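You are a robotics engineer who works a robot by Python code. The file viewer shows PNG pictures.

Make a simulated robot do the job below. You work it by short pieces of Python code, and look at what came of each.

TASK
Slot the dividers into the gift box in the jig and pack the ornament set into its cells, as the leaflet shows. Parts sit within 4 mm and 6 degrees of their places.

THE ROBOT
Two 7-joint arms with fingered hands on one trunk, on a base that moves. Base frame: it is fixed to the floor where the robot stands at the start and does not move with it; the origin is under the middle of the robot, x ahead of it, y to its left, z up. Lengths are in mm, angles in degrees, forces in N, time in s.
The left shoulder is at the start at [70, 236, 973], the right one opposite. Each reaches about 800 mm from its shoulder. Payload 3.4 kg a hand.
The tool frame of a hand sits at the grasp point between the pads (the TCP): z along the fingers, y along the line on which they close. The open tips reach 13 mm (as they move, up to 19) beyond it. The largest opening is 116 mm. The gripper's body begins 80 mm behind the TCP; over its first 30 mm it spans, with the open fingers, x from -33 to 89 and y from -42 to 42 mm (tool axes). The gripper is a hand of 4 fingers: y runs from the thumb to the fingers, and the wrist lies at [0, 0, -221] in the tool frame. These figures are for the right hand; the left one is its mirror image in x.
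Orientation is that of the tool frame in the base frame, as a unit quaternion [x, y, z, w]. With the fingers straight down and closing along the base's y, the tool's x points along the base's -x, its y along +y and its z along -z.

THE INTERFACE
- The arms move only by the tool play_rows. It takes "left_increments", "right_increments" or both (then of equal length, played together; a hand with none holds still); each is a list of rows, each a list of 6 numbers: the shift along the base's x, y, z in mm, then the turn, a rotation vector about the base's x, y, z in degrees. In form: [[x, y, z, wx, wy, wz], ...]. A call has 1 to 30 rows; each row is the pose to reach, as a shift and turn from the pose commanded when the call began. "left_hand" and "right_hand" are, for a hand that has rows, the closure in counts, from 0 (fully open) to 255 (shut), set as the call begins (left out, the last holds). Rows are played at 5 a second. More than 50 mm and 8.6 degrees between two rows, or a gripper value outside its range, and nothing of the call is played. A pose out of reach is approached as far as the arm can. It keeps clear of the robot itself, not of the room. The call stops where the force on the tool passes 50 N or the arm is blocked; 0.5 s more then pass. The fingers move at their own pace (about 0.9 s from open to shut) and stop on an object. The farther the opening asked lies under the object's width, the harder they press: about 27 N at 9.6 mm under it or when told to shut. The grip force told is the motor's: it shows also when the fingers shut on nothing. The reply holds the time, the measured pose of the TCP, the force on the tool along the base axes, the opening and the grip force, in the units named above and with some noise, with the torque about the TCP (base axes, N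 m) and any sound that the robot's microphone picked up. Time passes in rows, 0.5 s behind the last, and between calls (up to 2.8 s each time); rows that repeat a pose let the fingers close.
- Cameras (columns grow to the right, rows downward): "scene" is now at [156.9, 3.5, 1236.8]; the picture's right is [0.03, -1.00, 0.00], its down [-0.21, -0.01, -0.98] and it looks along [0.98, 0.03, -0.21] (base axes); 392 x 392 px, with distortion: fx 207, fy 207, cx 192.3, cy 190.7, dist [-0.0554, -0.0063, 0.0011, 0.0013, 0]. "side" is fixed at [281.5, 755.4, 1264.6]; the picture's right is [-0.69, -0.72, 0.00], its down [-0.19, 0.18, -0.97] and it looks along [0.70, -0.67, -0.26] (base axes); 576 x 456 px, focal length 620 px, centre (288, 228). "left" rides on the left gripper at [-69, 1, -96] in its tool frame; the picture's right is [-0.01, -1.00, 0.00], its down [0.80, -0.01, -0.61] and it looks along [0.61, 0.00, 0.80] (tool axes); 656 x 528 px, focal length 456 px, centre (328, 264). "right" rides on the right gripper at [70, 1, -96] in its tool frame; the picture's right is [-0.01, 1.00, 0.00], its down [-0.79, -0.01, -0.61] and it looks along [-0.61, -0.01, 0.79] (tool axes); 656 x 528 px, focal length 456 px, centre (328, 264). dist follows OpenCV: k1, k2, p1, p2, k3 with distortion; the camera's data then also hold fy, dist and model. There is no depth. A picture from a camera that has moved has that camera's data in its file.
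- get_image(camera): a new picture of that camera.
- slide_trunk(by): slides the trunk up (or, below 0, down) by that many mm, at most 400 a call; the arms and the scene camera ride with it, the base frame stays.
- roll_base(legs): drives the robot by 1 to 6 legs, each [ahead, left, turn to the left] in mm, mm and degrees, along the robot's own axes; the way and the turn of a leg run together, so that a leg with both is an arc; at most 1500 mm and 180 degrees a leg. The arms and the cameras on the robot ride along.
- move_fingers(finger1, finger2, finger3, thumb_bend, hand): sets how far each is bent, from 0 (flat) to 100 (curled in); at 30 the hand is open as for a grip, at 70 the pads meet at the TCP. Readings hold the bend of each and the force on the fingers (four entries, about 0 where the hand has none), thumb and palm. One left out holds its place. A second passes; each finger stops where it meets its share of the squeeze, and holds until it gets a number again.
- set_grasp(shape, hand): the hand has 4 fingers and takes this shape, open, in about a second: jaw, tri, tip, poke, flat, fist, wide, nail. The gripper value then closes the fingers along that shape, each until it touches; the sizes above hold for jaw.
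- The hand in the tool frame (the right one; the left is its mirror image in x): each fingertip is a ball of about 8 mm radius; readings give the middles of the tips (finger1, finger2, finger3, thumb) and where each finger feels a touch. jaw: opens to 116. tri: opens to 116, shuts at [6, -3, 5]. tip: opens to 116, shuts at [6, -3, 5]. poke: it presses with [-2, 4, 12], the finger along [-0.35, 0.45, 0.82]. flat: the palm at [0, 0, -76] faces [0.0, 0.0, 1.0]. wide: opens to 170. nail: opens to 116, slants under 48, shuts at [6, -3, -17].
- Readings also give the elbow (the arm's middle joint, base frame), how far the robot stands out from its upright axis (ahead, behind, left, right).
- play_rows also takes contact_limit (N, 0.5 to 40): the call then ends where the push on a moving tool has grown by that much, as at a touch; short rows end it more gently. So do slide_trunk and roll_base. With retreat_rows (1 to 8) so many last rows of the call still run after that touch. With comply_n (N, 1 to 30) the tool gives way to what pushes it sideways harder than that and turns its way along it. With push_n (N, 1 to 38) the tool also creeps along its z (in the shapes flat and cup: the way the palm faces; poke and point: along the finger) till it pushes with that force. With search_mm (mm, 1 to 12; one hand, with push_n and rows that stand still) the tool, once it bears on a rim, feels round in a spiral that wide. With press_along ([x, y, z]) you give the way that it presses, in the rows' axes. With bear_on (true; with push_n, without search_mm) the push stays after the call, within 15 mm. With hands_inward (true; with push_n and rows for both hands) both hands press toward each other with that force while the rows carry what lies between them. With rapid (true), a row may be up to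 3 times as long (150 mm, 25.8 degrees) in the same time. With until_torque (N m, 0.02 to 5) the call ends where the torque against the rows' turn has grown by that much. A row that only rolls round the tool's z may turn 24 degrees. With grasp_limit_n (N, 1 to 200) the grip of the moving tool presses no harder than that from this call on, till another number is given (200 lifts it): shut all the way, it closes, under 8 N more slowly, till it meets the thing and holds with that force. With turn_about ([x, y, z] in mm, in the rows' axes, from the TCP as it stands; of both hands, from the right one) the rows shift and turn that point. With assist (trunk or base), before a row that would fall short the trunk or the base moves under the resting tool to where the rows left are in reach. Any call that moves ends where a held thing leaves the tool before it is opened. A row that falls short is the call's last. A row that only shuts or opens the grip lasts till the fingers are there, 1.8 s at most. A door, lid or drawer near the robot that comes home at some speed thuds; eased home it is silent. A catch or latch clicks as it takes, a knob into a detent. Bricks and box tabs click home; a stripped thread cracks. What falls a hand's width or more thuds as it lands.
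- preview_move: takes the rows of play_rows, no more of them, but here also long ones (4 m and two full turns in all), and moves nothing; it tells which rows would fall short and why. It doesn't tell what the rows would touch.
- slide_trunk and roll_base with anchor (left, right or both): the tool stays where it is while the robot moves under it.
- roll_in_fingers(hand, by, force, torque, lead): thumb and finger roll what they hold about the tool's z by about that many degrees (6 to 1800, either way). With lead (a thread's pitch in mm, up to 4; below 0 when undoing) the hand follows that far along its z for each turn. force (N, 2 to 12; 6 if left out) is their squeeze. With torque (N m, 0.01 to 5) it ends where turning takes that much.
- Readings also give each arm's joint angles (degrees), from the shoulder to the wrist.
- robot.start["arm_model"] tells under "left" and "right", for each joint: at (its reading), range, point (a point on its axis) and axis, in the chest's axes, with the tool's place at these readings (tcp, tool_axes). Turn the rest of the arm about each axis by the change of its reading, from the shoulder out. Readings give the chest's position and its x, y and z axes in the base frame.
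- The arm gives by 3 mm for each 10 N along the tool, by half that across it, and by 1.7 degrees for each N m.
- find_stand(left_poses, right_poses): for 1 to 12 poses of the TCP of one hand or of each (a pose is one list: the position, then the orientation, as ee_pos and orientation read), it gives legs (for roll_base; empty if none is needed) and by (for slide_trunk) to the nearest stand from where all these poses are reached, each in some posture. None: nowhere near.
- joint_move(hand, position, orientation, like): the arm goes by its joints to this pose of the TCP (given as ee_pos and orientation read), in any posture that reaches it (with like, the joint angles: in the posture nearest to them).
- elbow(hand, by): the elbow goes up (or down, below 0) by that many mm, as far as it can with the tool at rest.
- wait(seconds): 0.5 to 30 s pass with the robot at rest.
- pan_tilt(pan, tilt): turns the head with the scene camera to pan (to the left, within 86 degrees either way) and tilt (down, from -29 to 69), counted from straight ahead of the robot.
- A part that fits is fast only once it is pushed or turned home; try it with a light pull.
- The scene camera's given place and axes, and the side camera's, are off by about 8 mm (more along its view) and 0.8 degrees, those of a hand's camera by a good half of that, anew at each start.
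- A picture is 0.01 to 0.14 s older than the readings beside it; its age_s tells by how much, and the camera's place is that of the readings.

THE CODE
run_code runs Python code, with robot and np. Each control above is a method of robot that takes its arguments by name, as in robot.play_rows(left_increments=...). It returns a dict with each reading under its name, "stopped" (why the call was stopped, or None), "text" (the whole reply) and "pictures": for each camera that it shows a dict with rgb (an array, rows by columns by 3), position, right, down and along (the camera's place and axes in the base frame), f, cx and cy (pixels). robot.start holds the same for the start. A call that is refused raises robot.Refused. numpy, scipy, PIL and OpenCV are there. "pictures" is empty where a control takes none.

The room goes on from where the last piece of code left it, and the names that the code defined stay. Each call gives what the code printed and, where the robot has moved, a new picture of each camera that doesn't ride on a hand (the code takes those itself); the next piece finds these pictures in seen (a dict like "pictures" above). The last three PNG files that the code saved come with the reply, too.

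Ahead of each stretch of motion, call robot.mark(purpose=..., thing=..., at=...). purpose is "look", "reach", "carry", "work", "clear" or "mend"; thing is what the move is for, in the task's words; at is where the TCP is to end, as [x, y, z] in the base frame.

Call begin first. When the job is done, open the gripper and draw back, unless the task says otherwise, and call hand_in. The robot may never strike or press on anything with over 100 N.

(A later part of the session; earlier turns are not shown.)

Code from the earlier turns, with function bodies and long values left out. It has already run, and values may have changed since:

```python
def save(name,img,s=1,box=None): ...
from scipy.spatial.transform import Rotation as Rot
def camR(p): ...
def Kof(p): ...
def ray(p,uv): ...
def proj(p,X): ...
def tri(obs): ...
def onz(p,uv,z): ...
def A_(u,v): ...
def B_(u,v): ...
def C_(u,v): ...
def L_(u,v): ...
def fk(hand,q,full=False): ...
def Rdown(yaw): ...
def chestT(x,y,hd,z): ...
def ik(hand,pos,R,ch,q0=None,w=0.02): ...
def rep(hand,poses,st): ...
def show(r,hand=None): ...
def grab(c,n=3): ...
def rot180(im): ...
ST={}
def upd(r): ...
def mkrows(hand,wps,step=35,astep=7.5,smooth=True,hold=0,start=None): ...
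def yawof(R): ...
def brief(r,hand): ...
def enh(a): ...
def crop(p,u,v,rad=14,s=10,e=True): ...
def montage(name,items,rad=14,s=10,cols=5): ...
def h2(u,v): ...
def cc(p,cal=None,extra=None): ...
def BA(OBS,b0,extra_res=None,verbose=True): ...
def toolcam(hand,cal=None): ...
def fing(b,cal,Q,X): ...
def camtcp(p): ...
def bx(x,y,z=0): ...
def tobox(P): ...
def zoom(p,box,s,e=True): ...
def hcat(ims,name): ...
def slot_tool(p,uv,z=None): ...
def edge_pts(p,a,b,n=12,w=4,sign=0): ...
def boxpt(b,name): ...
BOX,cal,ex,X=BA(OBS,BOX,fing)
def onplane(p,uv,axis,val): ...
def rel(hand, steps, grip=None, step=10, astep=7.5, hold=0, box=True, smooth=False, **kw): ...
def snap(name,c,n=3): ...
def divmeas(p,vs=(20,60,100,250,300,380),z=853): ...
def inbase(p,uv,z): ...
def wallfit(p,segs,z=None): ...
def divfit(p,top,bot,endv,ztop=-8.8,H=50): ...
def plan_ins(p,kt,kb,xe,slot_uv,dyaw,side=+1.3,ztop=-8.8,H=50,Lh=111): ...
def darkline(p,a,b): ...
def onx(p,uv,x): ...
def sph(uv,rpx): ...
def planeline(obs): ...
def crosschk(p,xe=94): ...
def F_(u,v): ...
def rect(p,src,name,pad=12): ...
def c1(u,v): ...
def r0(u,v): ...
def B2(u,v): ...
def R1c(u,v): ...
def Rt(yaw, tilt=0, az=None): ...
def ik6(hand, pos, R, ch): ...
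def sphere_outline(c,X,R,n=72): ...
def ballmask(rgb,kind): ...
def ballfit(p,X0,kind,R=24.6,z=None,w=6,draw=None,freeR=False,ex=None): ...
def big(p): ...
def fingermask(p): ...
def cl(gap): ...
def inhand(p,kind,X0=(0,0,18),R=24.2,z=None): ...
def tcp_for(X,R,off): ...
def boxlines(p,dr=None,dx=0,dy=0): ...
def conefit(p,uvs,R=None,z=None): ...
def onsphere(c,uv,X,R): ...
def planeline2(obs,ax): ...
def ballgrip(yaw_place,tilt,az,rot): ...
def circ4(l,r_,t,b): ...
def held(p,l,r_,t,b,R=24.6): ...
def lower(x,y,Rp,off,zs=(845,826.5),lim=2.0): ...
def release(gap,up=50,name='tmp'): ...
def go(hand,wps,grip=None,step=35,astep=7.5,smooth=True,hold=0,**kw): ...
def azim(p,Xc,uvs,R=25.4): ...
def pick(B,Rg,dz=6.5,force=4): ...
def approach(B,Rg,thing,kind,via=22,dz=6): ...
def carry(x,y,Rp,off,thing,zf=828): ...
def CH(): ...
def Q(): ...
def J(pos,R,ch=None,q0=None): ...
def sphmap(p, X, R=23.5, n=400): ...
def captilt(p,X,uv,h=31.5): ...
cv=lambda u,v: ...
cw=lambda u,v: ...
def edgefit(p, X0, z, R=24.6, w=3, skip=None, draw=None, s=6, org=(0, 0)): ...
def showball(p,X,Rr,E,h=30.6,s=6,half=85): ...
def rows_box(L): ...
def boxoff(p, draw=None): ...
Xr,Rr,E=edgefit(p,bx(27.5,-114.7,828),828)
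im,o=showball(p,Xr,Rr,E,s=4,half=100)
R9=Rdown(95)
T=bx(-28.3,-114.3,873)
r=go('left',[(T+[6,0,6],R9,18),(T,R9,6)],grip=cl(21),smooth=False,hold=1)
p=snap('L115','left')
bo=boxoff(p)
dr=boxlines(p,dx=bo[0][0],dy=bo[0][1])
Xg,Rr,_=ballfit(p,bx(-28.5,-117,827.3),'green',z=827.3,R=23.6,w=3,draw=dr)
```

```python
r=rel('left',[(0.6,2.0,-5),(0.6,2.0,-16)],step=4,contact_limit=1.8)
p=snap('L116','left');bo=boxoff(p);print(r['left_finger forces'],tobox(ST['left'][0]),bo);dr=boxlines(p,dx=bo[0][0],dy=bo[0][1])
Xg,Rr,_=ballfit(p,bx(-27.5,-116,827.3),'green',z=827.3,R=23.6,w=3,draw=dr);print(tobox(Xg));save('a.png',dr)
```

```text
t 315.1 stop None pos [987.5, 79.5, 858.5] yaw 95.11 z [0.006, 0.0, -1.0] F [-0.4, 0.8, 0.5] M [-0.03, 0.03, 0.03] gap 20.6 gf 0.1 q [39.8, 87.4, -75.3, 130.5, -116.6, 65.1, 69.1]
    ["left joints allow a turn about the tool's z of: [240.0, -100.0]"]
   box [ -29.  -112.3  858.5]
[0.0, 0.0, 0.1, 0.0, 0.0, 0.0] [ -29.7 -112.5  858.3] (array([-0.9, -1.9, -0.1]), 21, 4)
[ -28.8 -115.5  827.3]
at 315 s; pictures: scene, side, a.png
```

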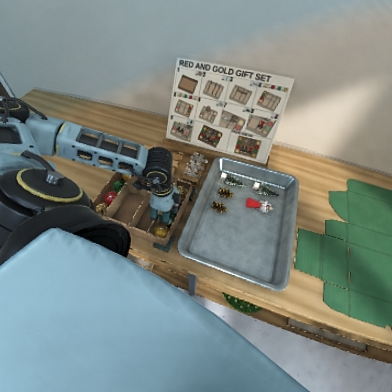

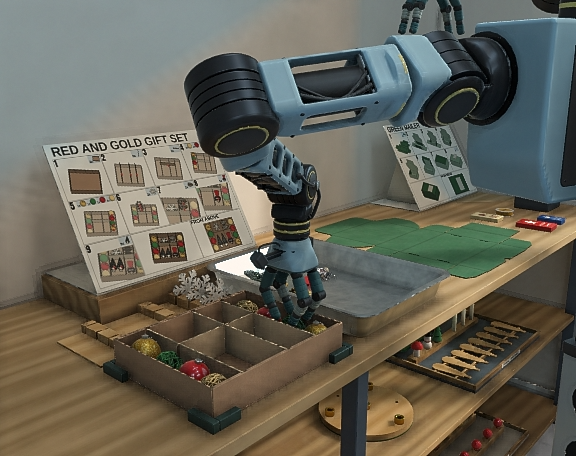

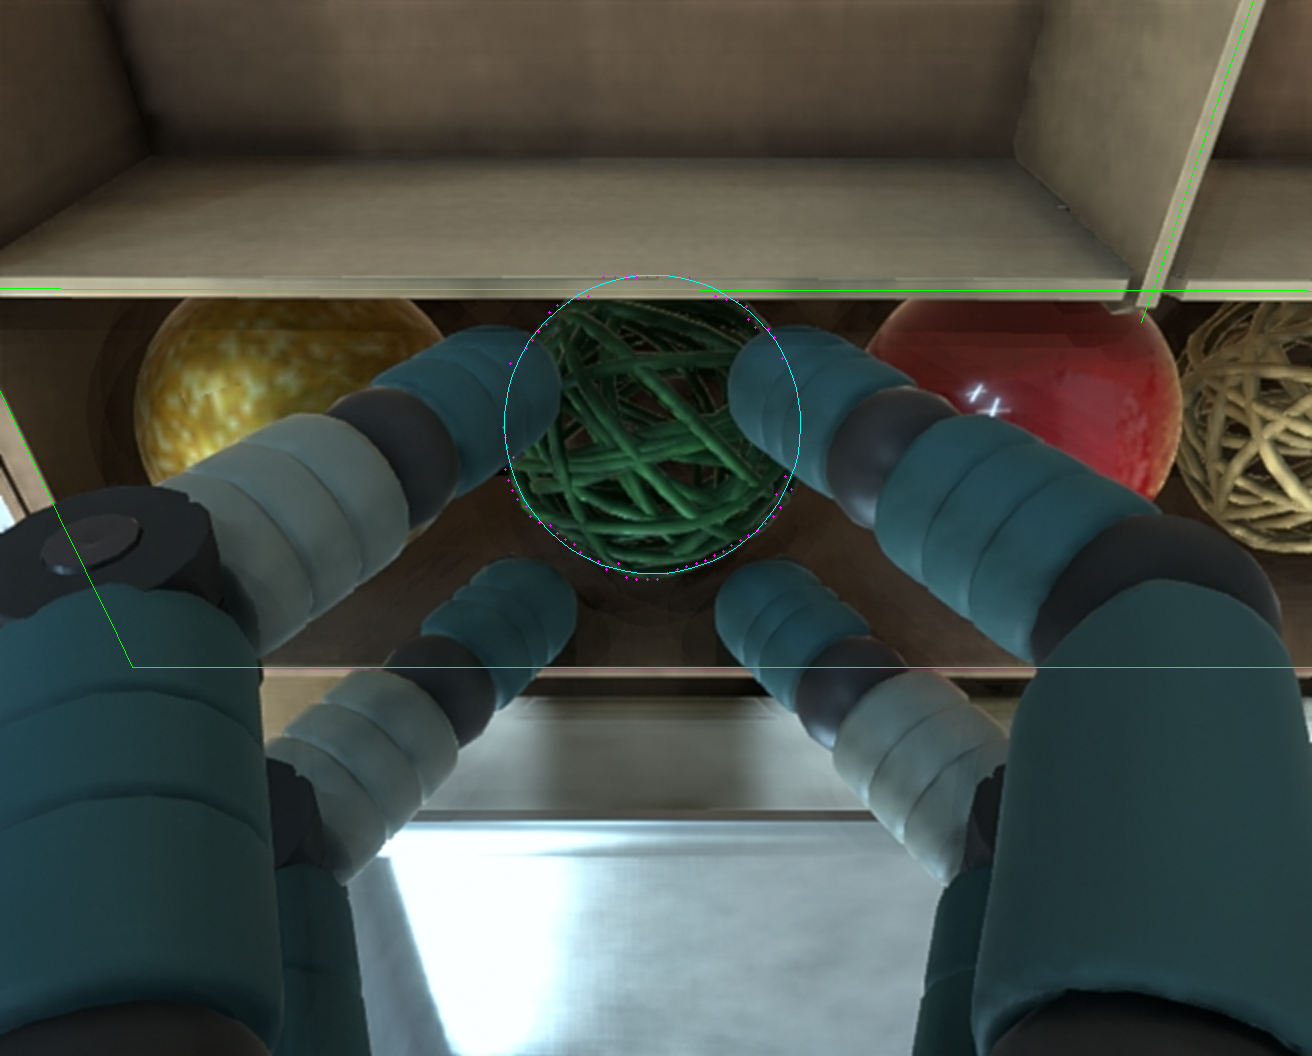

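```python
r=rel('left',[(0.8,-1.6,-2),(0.8,-1.6,-8)],step=1.5,contact_limit=1.5)
p=snap('L117','left');bo=boxoff(p);print(r['left_finger forces'],tobox(ST['left'][0]),bo);dr=boxlines(p,dx=bo[0][0],dy=bo[0][1])
Xg,Rr,_=ballfit(p,bx(-28.3,-116,827.3),'green',z=827.3,R=23.6,w=3,draw=dr);print(tobox(Xg));save('a.png',dr)
```

```text
t 316.8 stop None pos [989.3, 77.9, 850.4] yaw 95.11 z [0.006, 0.0, -1.0] F [-0.1, 1.9, 1.1] M [-0.01, 0.01, 0.0] gap 20.6 gf 0.0 q [39.2, 85.9, -75.6, 129.1, -117.6, 64.6, 69.3]
    ["left joints allow a turn about the tool's z of: [240.0, -100.0]"]
   box [ -27.3 -114.1  850.4]
[0.0, 0.9, 0.6, 0.1, 0.1, 0.1] [ -28.1 -114.2  850.6] (array([-0.6, -2. , -0. ]), 17, 2)
[ -29.4 -115.9  827.3]
at 317 s; pictures: scene, side, a.png
```

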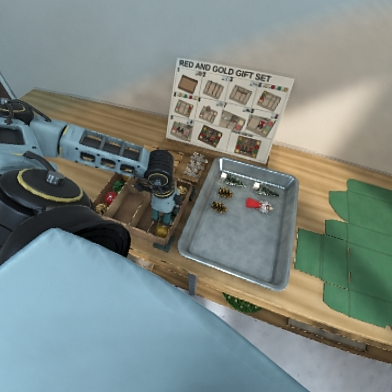

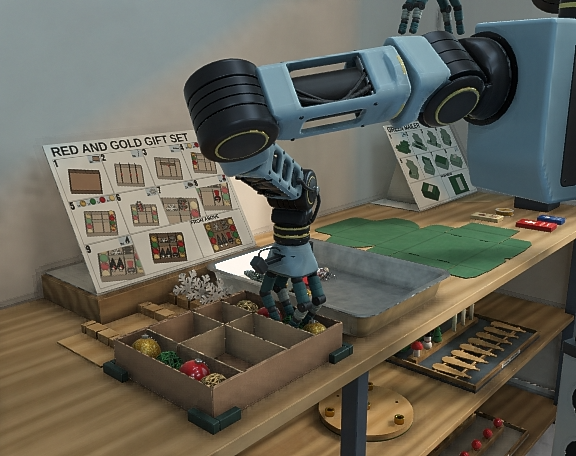

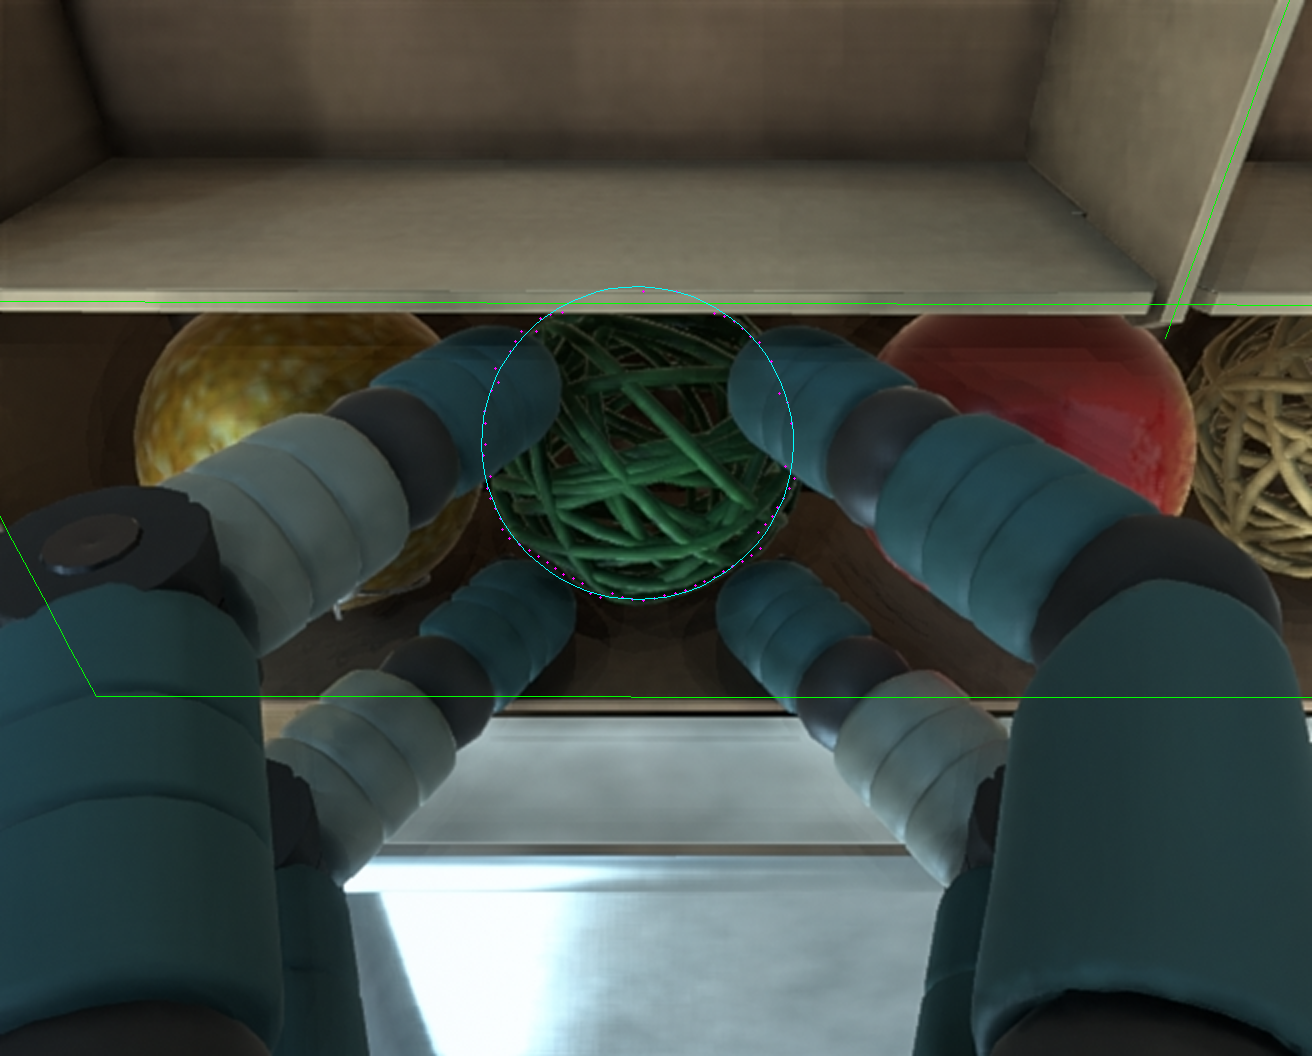

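```python
r=rel('left',[(0.3,3.6,-0.5)],step=1,hold=2,contact_limit=5)
p=snap('L118','left');bo=boxoff(p);print(r['left_finger forces'],r.get('left_mean force'),r.get('left_touch'),tobox(ST['left'][0]),bo);dr=boxlines(p,dx=bo[0][0],dy=bo[0][1])
Xg,Rr,_=ballfit(p,bx(-28.3,-114,827.3),'green',z=827.3,R=23.6,w=3,draw=dr);print(tobox(Xg));save('a.png',dr)
```

```text
t 318.5 stop None pos [989.7, 81.7, 850.1] yaw 95.11 z [0.006, 0.0, -1.0] F [-0.2, -0.5, 0.6] M [-0.02, -0.02, -0.01] gap 21.0 gf 0.0 q [39.1, 86.6, -75.7, 129.0, -117.4, 64.1, 68.7]
    ["left joints allow a turn about the tool's z of: [240.0, -100.0]"]
   box [ -26.6 -110.3  850.1]
[0.0, 0.9, 0.3, 0.0, 0.0, 0.0] [-0.01, -0.28, 0.38] [None, [15.7, 15.1, 9.8], None, None] [ -27.1 -111.1  849.9] (array([-0.1, -2.3, -0.1]), 14, 3)
[ -28.9 -113.8  827.3]
at 319 s; pictures: scene, side, a.png
```

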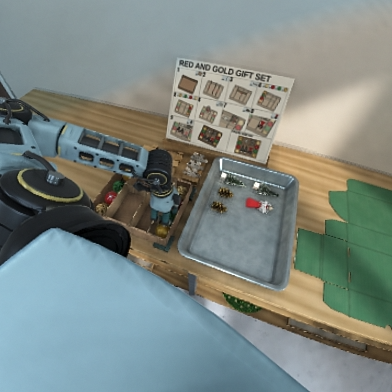

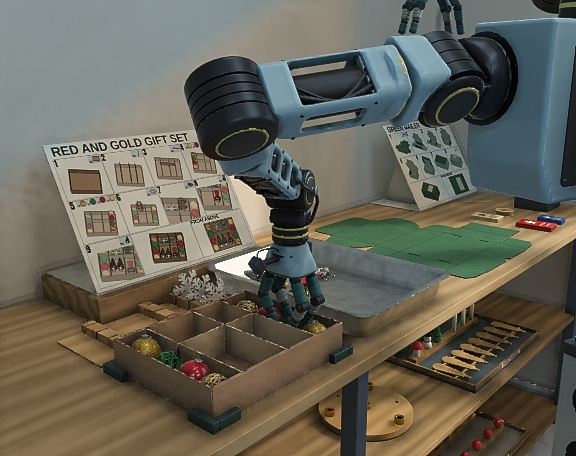

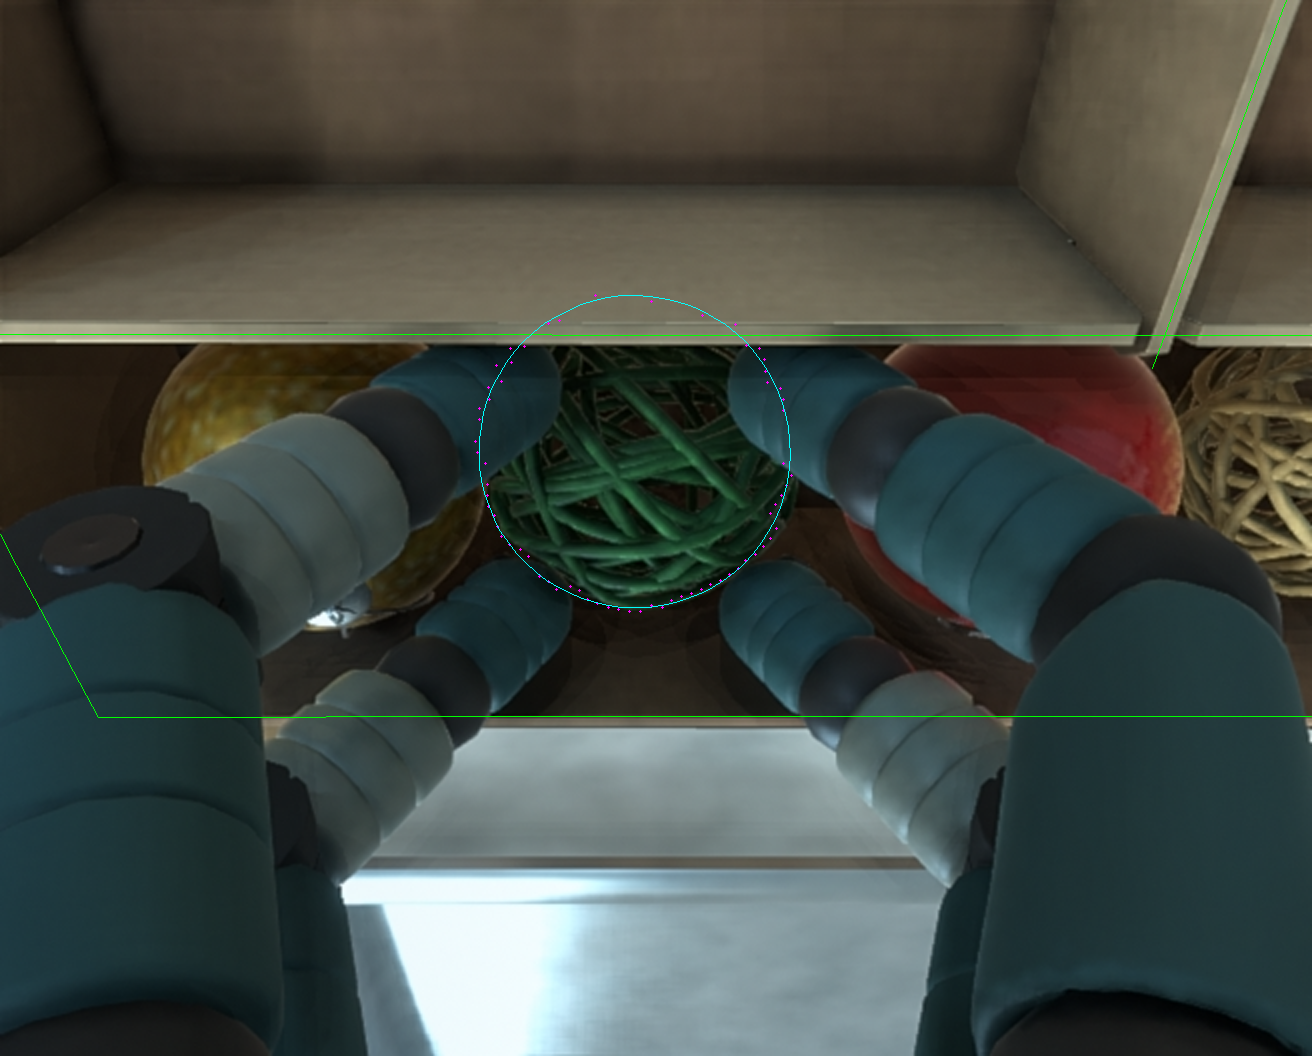

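```python
robot.mark(purpose='clear',thing='green ball',at=list(ST['left'][0]+[0,0,40]))
r=upd(robot.play_rows(left_increments=rows_box([(0,-.4,.8),(0,-.8,2),(0,-1,5),(0,-1,12),(0,-1,24),(0,2,38)])));brief(r,'left')
p=snap('L119','left');bo=boxoff(p);print(bo);dr=boxlines(p,dx=bo[0][0],dy=bo[0][1])
Xg,Rr,_=ballfit(p,bx(-28.3,-114,827.3),'green',z=827.3,R=23.6,w=3,draw=dr);print(tobox(Xg)-[bo[0][0],bo[0][1],0]);save('a.png',dr)
```

```text
t 320.3 stop None pos [989.7, 82.2, 887.8] yaw 95.11 z [0.006, 0.0, -1.0] F [0.3, -0.6, -0.1] M [0.04, -0.01, 0.0] gap 21.1 gf 0.0 q [41.7, 90.8, -72.3, 133.5, -112.0, 67.7, 67.5]
    ["left joints allow a turn about the tool's z of: [240.0, -100.0]"]
(array([-0.3, -1.4, -0.1]), 26, 4)
[ -26.6 -112.9  827.3]
at 320 s; pictures: scene, side, a.png
```

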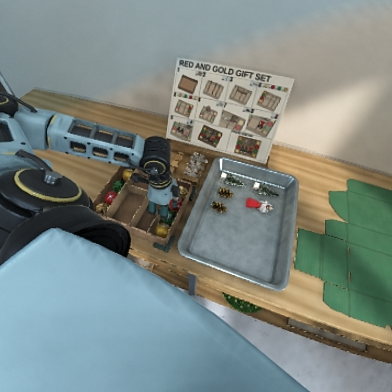

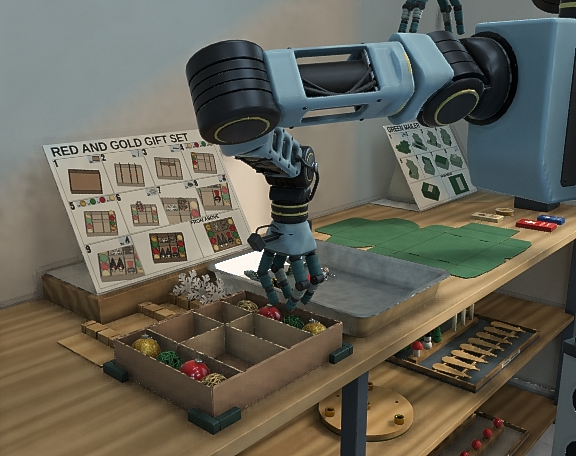

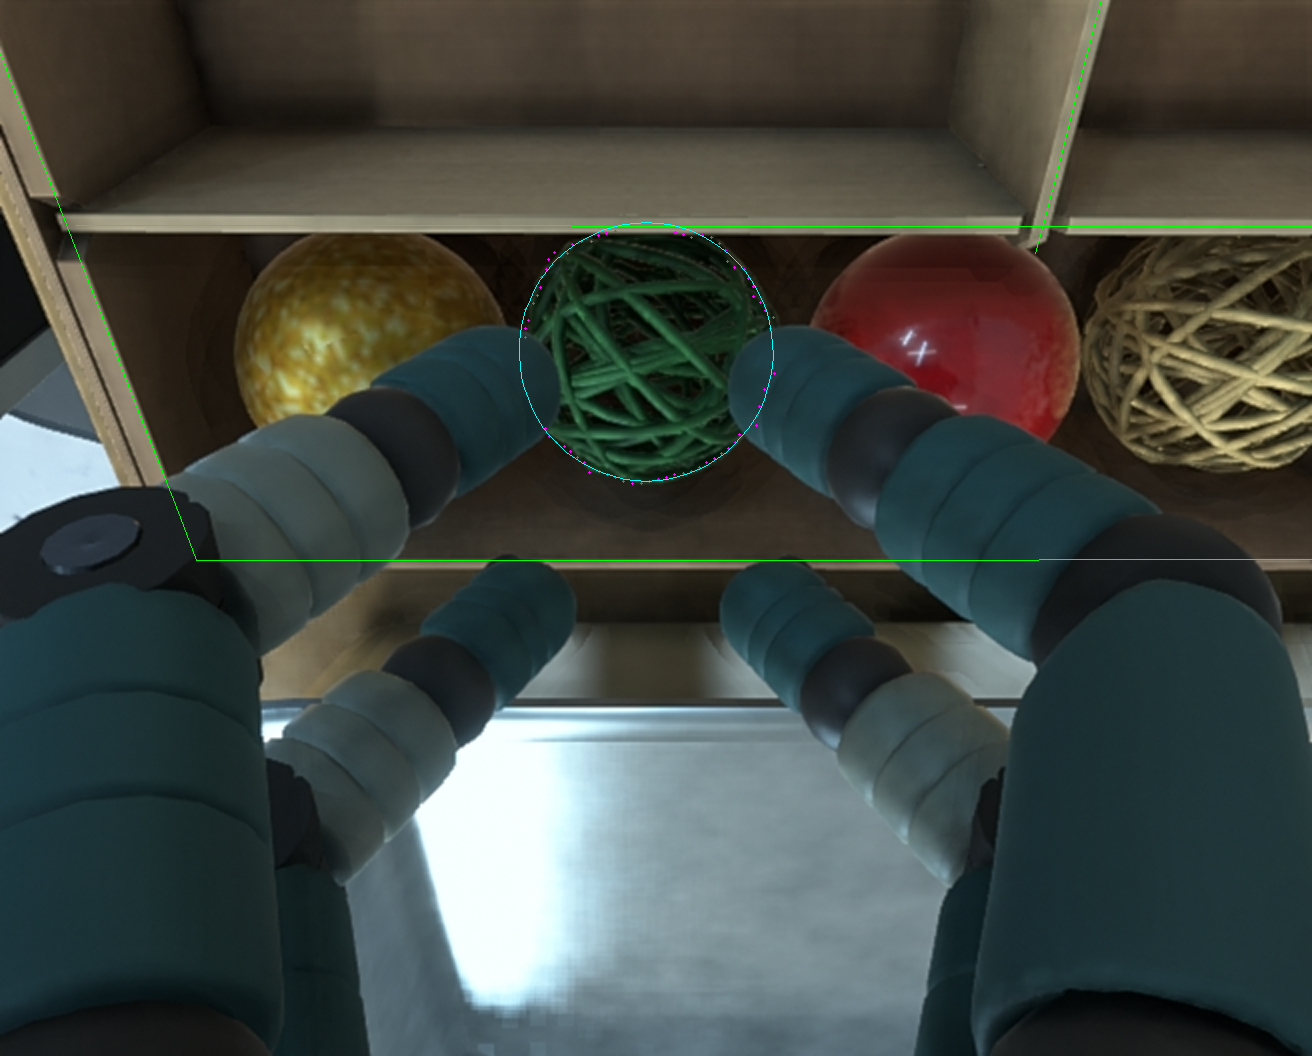

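```python
T=bx(0,85,915)
robot.mark(purpose='mend',thing='left column of balls',at=list(T))
r=go('left',[(bx(-15,-20,915),R9,40),(T,R9,40)],grip=cl(70))
p=snap('L120','left',5);bo=boxoff(p);print(bo);dr=boxlines(p,dx=bo[0][0],dy=bo[0][1]);save('a.png',dr)
```

```text
t 322.2 stop None pos [1000.9, 278.6, 916.9] yaw 94.94 z [-0.006, -0.003, -1.0] F [0.1, -1.2, -0.2] M [-0.02, -0.05, -0.01] gap 69.8 gf 0.0 q [43.7, 115.0, -77.9, 115.5, -85.4, 54.6, 21.2]
    ["left joints allow a turn about the tool's z of: [190.0, -150.0]"]
(array([-0.2, -3.6, -0. ]), 70, 24)
at 322 s; pictures: scene, side, a.png
```

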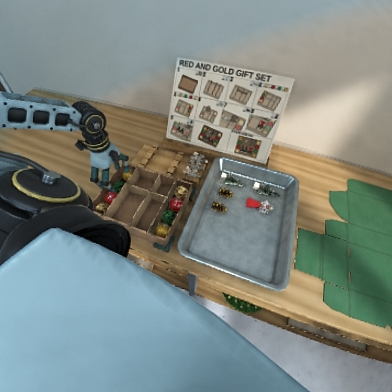

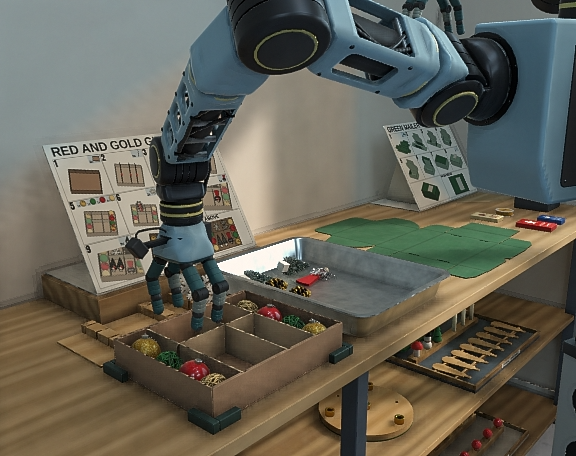

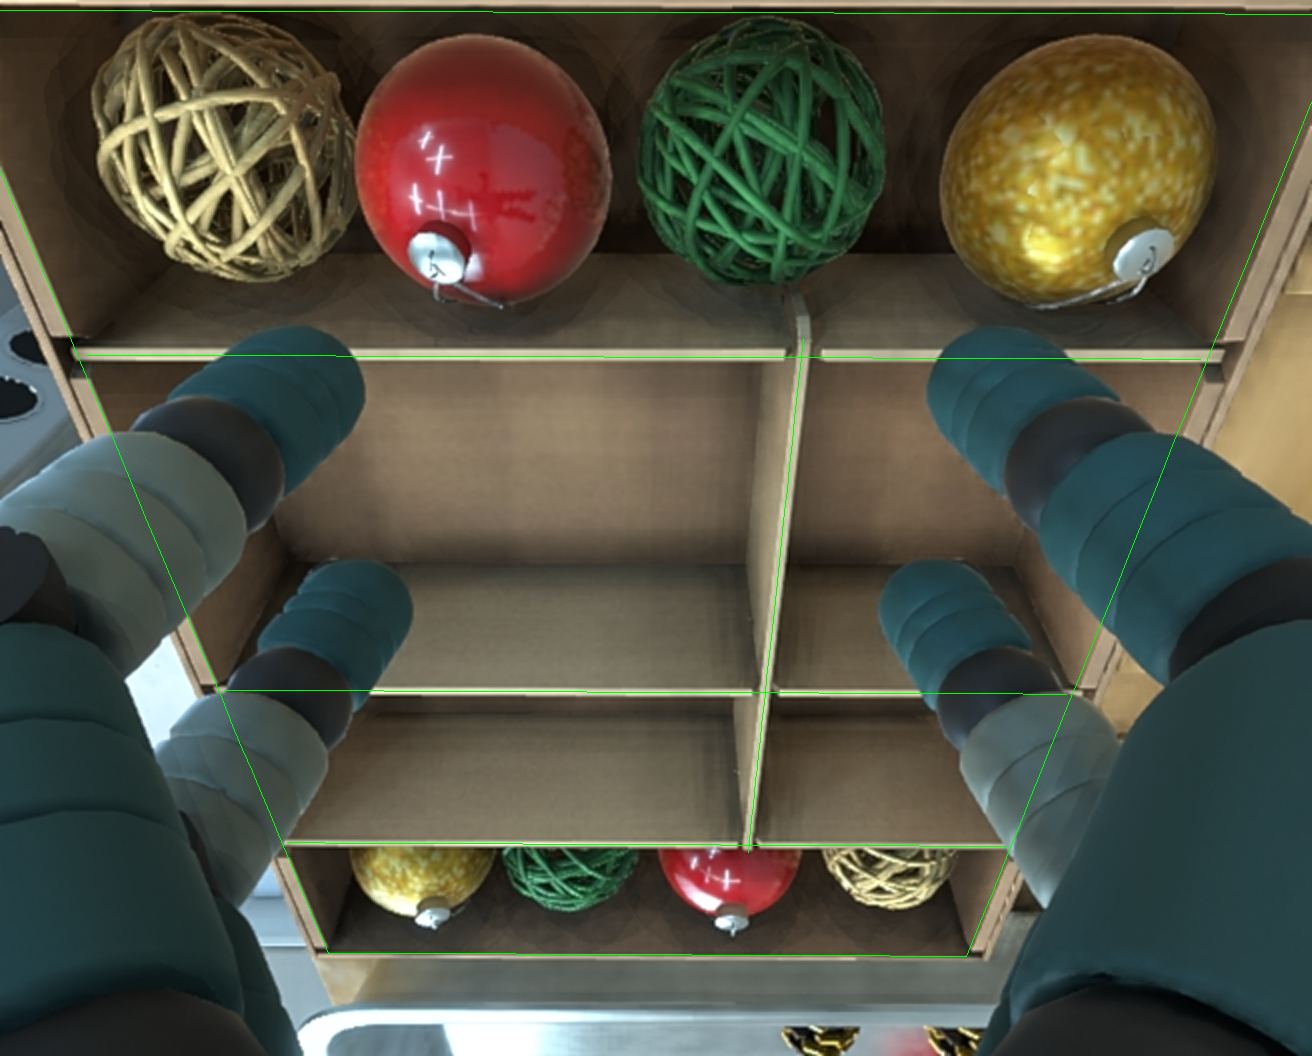

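```python
o=np.array([bo[0][0],bo[0][1],0])
Xs,Rr,_=ballfit(p,bx(-80,110,827.6),'gold',z=827.6,R=24.0,w=4,draw=dr);print('straw',tobox(Xs)-o)
Xg,Rr,_=ballfit(p,bx(23,111,827.3),'green',z=827.3,R=23.6,w=4,draw=dr);print('green',tobox(Xg)-o)
X0,_=conefit(p,[h2(356,165),h2(611,170),h2(475,34),h2(490,307)],z=828)
Xr,Rr,E=edgefit(p,X0,828);print('red',tobox(Xr)-o,Rr,captilt(p,Xr,(436,258),30.6));im1,_=showball(p,Xr,Rr,E,s=4)
X0,_=conefit(p,[h2(941,190),h2(1216,150),h2(1100,35),h2(1055,306)],z=828)
Xo,Rr,E=edgefit(p,X0,828);print('gold',tobox(Xo)-o,Rr,captilt(p,Xo,(1143,254),30.6));im2,_=showball(p,Xo,Rr,E,s=4)
save('a.png',dr[:420]);save('b.png',np.hstack([im1,im2]))
for nm,uv,z in [('wall in',(650,11),855),('near liner',(35,250),852.7),('far liner',(1262,250),852.7)]:print(nm,tobox(onz(cc(p),h2(*uv),z))-o)
```

```text
straw [-79.2 113.2 827.6]
green [ 22.8 110.9 827.3]
red [-31.1 107.7 828. ] 24.77311058870518 [ -9.  -10.1]
gold [ 84.4 108.  828. ] 24.76270587289951 [ 5.8 -8.1]
wall in [  1.8 140.1 855. ]
near liner [-109.3  101.7  852.7]
far liner [111.4 102.5 852.7]
at 322 s; pictures: a.png, b.png
```

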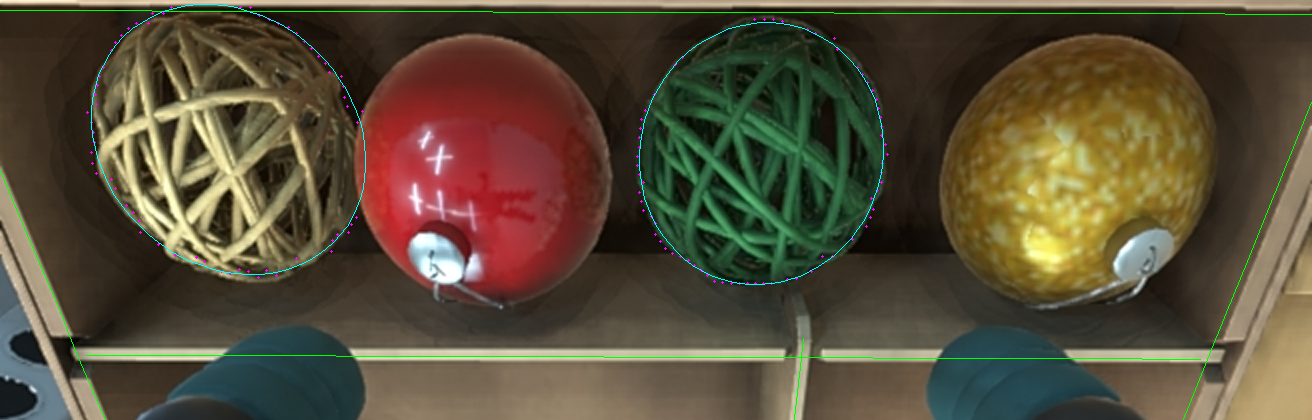

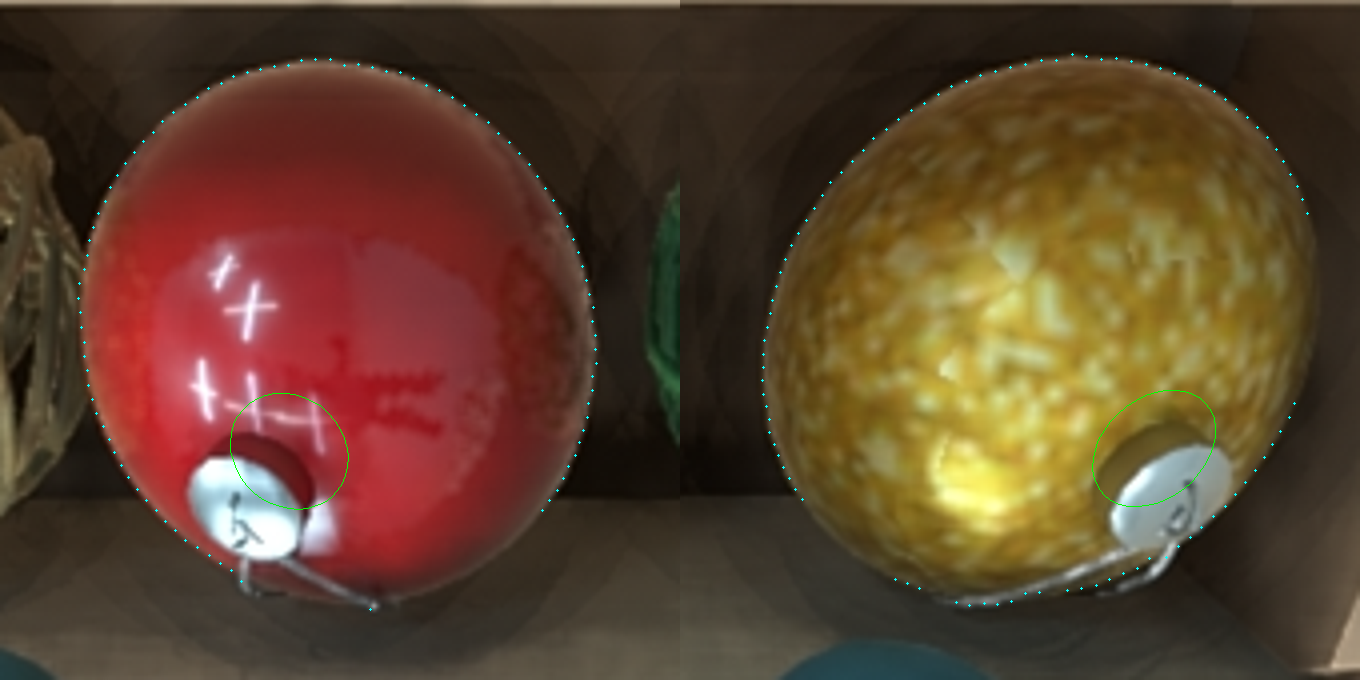

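```python
def notchpose(cap,azb,back=14.5,z=859.5,tilt=5):
    # +x pair of the shut hand behind the cap, to push toward box azimuth azb
    d=np.array([np.cos(np.radians(azb)),np.sin(np.radians(azb))]);R=Rt(azb+BOX[2],tilt,azb+BOX[2]+180)
    return tcp_for(bx(*(np.array(cap[:2])-d*back),z),R,[19,0,4.5]),R,d
T,Rq,d=notchpose((-36.1,98.8),47)
print(Rq.apply([-1,0,0]))
robot.mark(purpose='mend',thing='red bauble',at=list(T+[9,11,0]))
r=go('left',[(T+[0,0,24],Rq,20),(T+[0,0,9],Rq,8)],grip=cl(1),grasp_limit_n=3,smooth=False,hold=1,astep=8.4)
def look(name,g,z=828,kind='red',off=[19,0,4.5]):
    p=snap(name,'left');bo=boxoff(p);r=ST['r'];tp=np.array(r['left_fingertips']);mid=(tp[1]+tp[2])/2
    print('notch',tobox(ST['left'][0]+ST['left'][1].apply([19,mid[1],4.5])),'box',bo,r['left_finger forces'],r.get('left_mean force'))
    X,Rr,E=edgefit(p,bx(*g,z),z);print('ball',tobox(X),round(Rr,2));im,o=showball(p,X,Rr,E,s=4,half=100);save('b.png',im);p['o']=o
    return p,X,bo
def capat(p,X,u,v):
    uv=np.array(p['o'])+np.array([u,v])/4-.5;Xc=onsphere(cc(p),uv,X,30.6);v_=Rot.from_euler('z',-BOX[2],degrees=True).apply(Xc-X);print('cap',tobox(Xc),'tilt',np.degrees(np.arctan2(v_[:2],v_[2])));return tobox(Xc)
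p,X,bo=look('L121',(-31.3,104.1));save('a.png',boxlines(p,dx=bo[0][0],dy=bo[0][1]))
```

```text
[0.6 0.8 0.1]
t 324.6 stop None pos [961.3, 293.4, 872.9] yaw 51.75 z [0.058, 0.073, -0.996] F [-0.3, -0.2, 0.9] M [0.0, 0.03, 0.01] gap 2.2 gf 0.0 q [40.0, 116.6, -88.0, 120.4, -101.3, 40.4, -11.3]
    ["left joints allow a turn about the tool's z of: [160.0, -180.0]"]
notch [-48.4  89.2 866.8] box (array([-0. , -1.9,  0.1]), 14, 7) [0.0, 0.1, 0.1, 0.1, 0.1, 0.0] None
ball [-31.4 105.6 828. ] 24.74
at 325 s; pictures: scene, side, b.png, a.png
```

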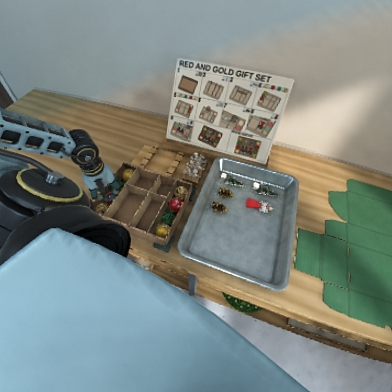

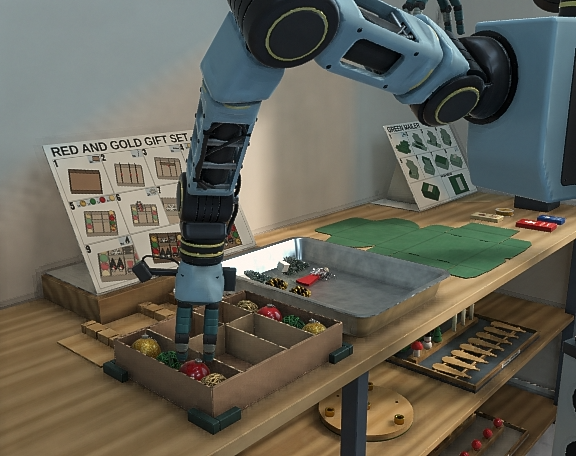

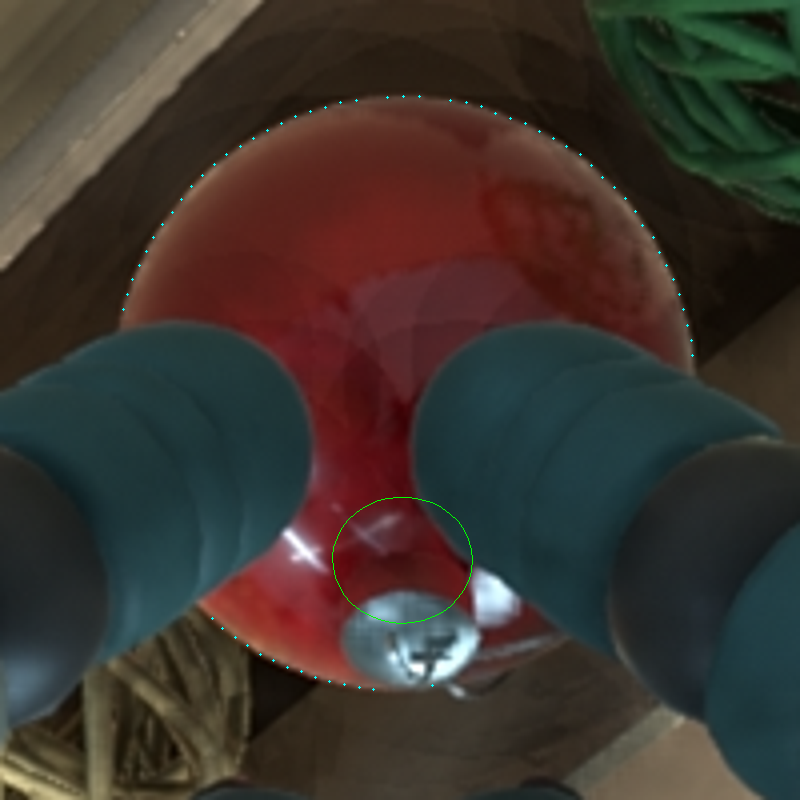

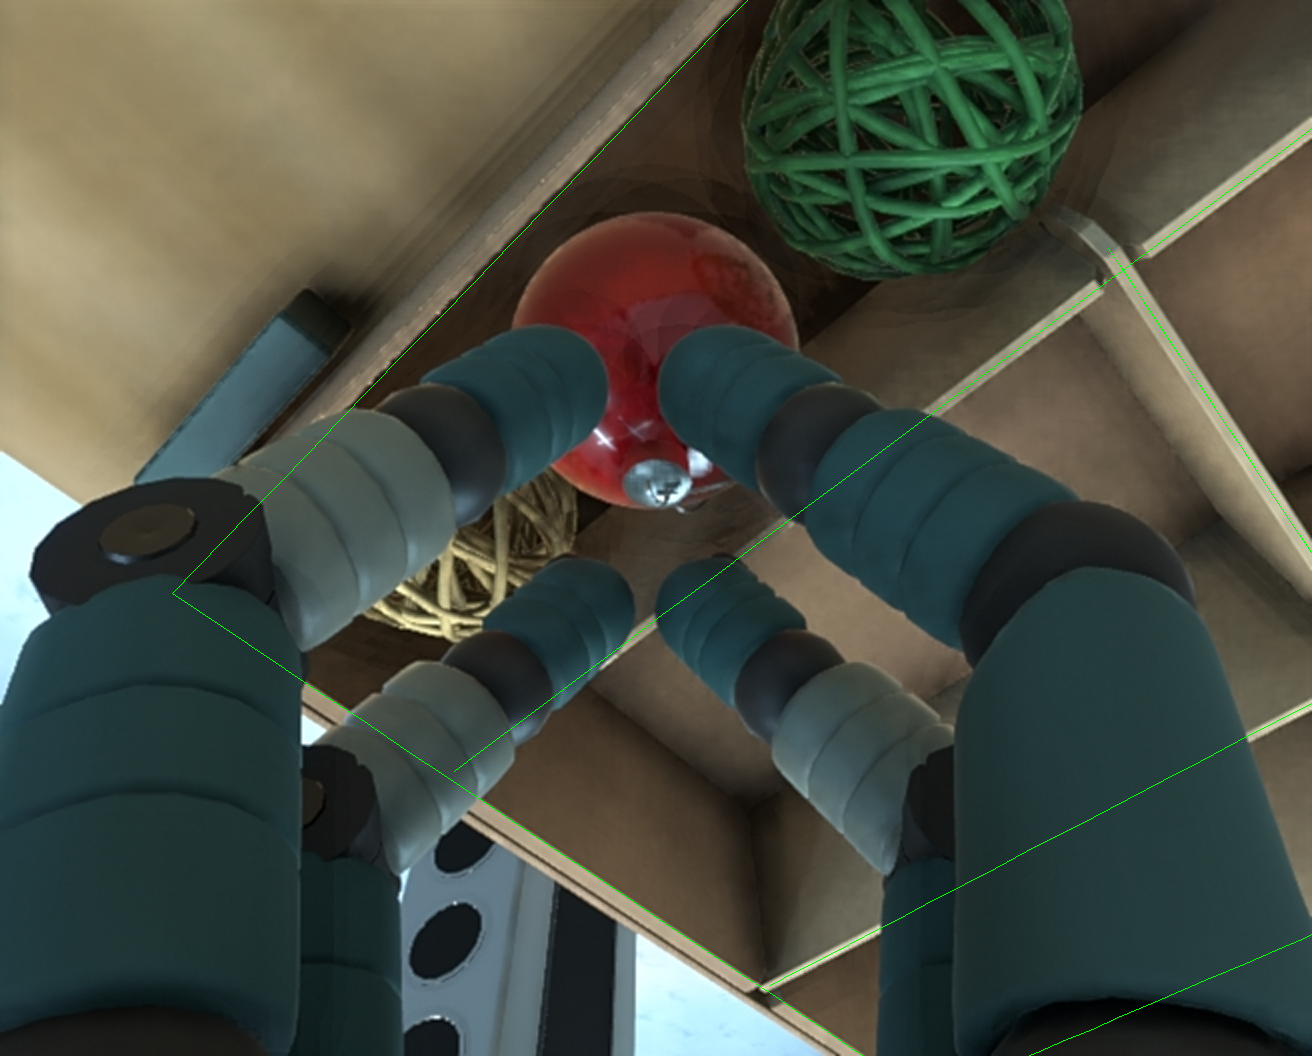

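```python
cap=capat(p,X,411,640)
def pushplan(p,X,cap,goal,azb,bo,z=859.5,back=14.5,contact=11.6):
    b=tobox(X)[:2];g=np.array(goal)+bo[0][:2];lean=cap[:2]-b           # lean in mm at the cap
    roll=((g-b)/4**2+(-lean/30.6*24.75)/2.6**2)/(1/4**2+1/2.6**2)
    capf=cap[:2]+roll*(1+30.6/24.75);d=np.array([np.cos(np.radians(azb)),np.sin(np.radians(azb))])
    tp=np.array(ST['r']['left_fingertips']);n=tobox(ST['left'][0]+ST['left'][1].apply([19,np.clip((tp[1,1]+tp[2,1])/2,-1,1),4.5]))
    s0=np.r_[cap[:2]-d*back,z]-n;s1=np.r_[cap[:2]-d*(contact+.8),z]-n;s2=np.r_[capf-d*contact,z+.2]-n
    print('roll',roll,'end err',b+roll-g,'end tilt',np.degrees((lean+roll*30.6/24.75)/30.6),s0,s1,s2);return s0,s1,s2
s0,s1,s2=pushplan(p,X,cap,(-26.5,111.4),47,bo)
r=rel('left',[tuple(s0+[0,0,3]),tuple(s0+[0,0,.6])],step=2.2,contact_limit=2)
p,X,bo=look('L122',(-31.3,105.6))
```

```text
cap [-35.6 100.2 857.8] tilt [ -8.1 -10.3]
roll [3.9 4.3] end err [-1.   0.3] end tilt [ 1.  -0.3] [ 2.9  0.3 -7.3] [ 4.3  1.9 -7.3] [13.5 12.  -7.1]
t 326.4 stop stopped in row 4 (left hand): the force on the tool changed by as much as was asked; the commanded pose now lies on the row's line, as far along as the tool got pos [965.4, 295.7, 865.1] yaw 51.75 z [0.058, 0.073, -0.996] F [0.9, 1.9, 2.9] M [-0.04, 0.03, 0.01] gap 0.0 gf 2.8 q [39.7, 115.1, -88.2, 119.0, -101.7, 39.9, -11.1]
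    ["left joints allow a turn about the tool's z of: [160.0, -180.0]", "stopped in row 4 (left hand): the force on the tool changed by as much as was asked; the commanded pose now lies on the row's line, as far along as the tool got"]
   box [-32.  105.  865.1]
notch [-45.1  90.5 859. ] box (array([-0. , -1.3, -0. ]), 14, 7) [0.0, 0.0, 0.0, 0.0, 0.0, 0.0] None
ball [-30.7 106.2 828. ] 24.56
at 327 s; pictures: scene, side, b.png
```

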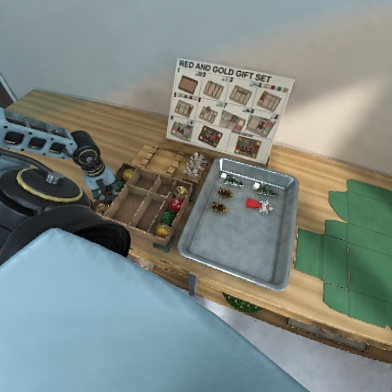

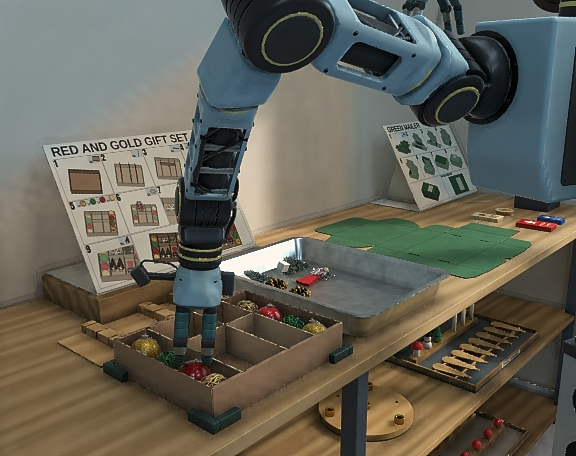

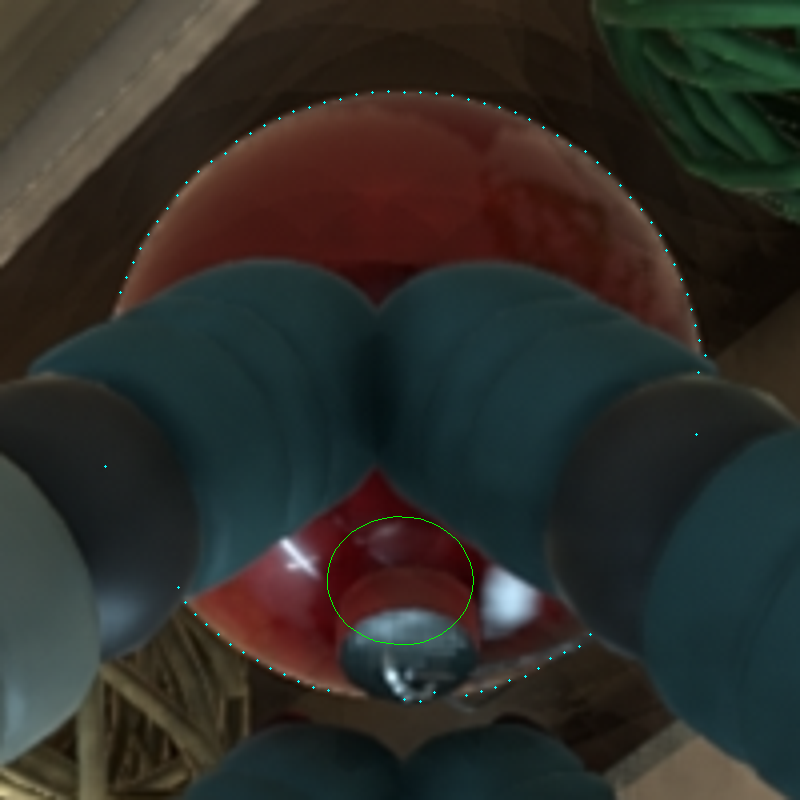

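```python
cap=capat(p,X,408,655);s0,s1,s2=pushplan(p,X,cap,(-26.5,111.4),47,bo,z=859.8)
r=rel('left',[tuple(s1),tuple(s2)],step=1.4,hold=2)
p,X,bo=look('L123',(-27,110))
```

```text
cap [-34.6 101.3 858. ] tilt [-7.4 -9.2]
roll [3.5 3.9] end err [-0.7  0. ] end tilt [ 0.7 -0. ] [0.6 0.2 0.8] [2.  1.7 0.8] [10.3 11.1  1. ]
t 330.0 stop None pos [974.9, 305.8, 867.2] yaw 51.75 z [0.058, 0.073, -0.996] F [-0.2, -0.9, -0.1] M [-0.01, -0.01, 0.01] gap 0.0 gf 2.6 q [39.9, 114.1, -87.4, 115.8, -98.6, 40.5, -14.7]
    ["left joints allow a turn about the tool's z of: [150.0, -190.0]"]
   box [-21.7 114.2 867.2]
notch [-34.5 100.4 861.3] box (array([-0.3, -2.5, -0. ]), 19, 10) [0.1, 0.0, 0.0, 0.0, 0.0, 0.1] [-0.02, 0.17, -0.02]
ball [-27.  109.9 828. ] 24.91
at 332 s; pictures: scene, side, b.png
```

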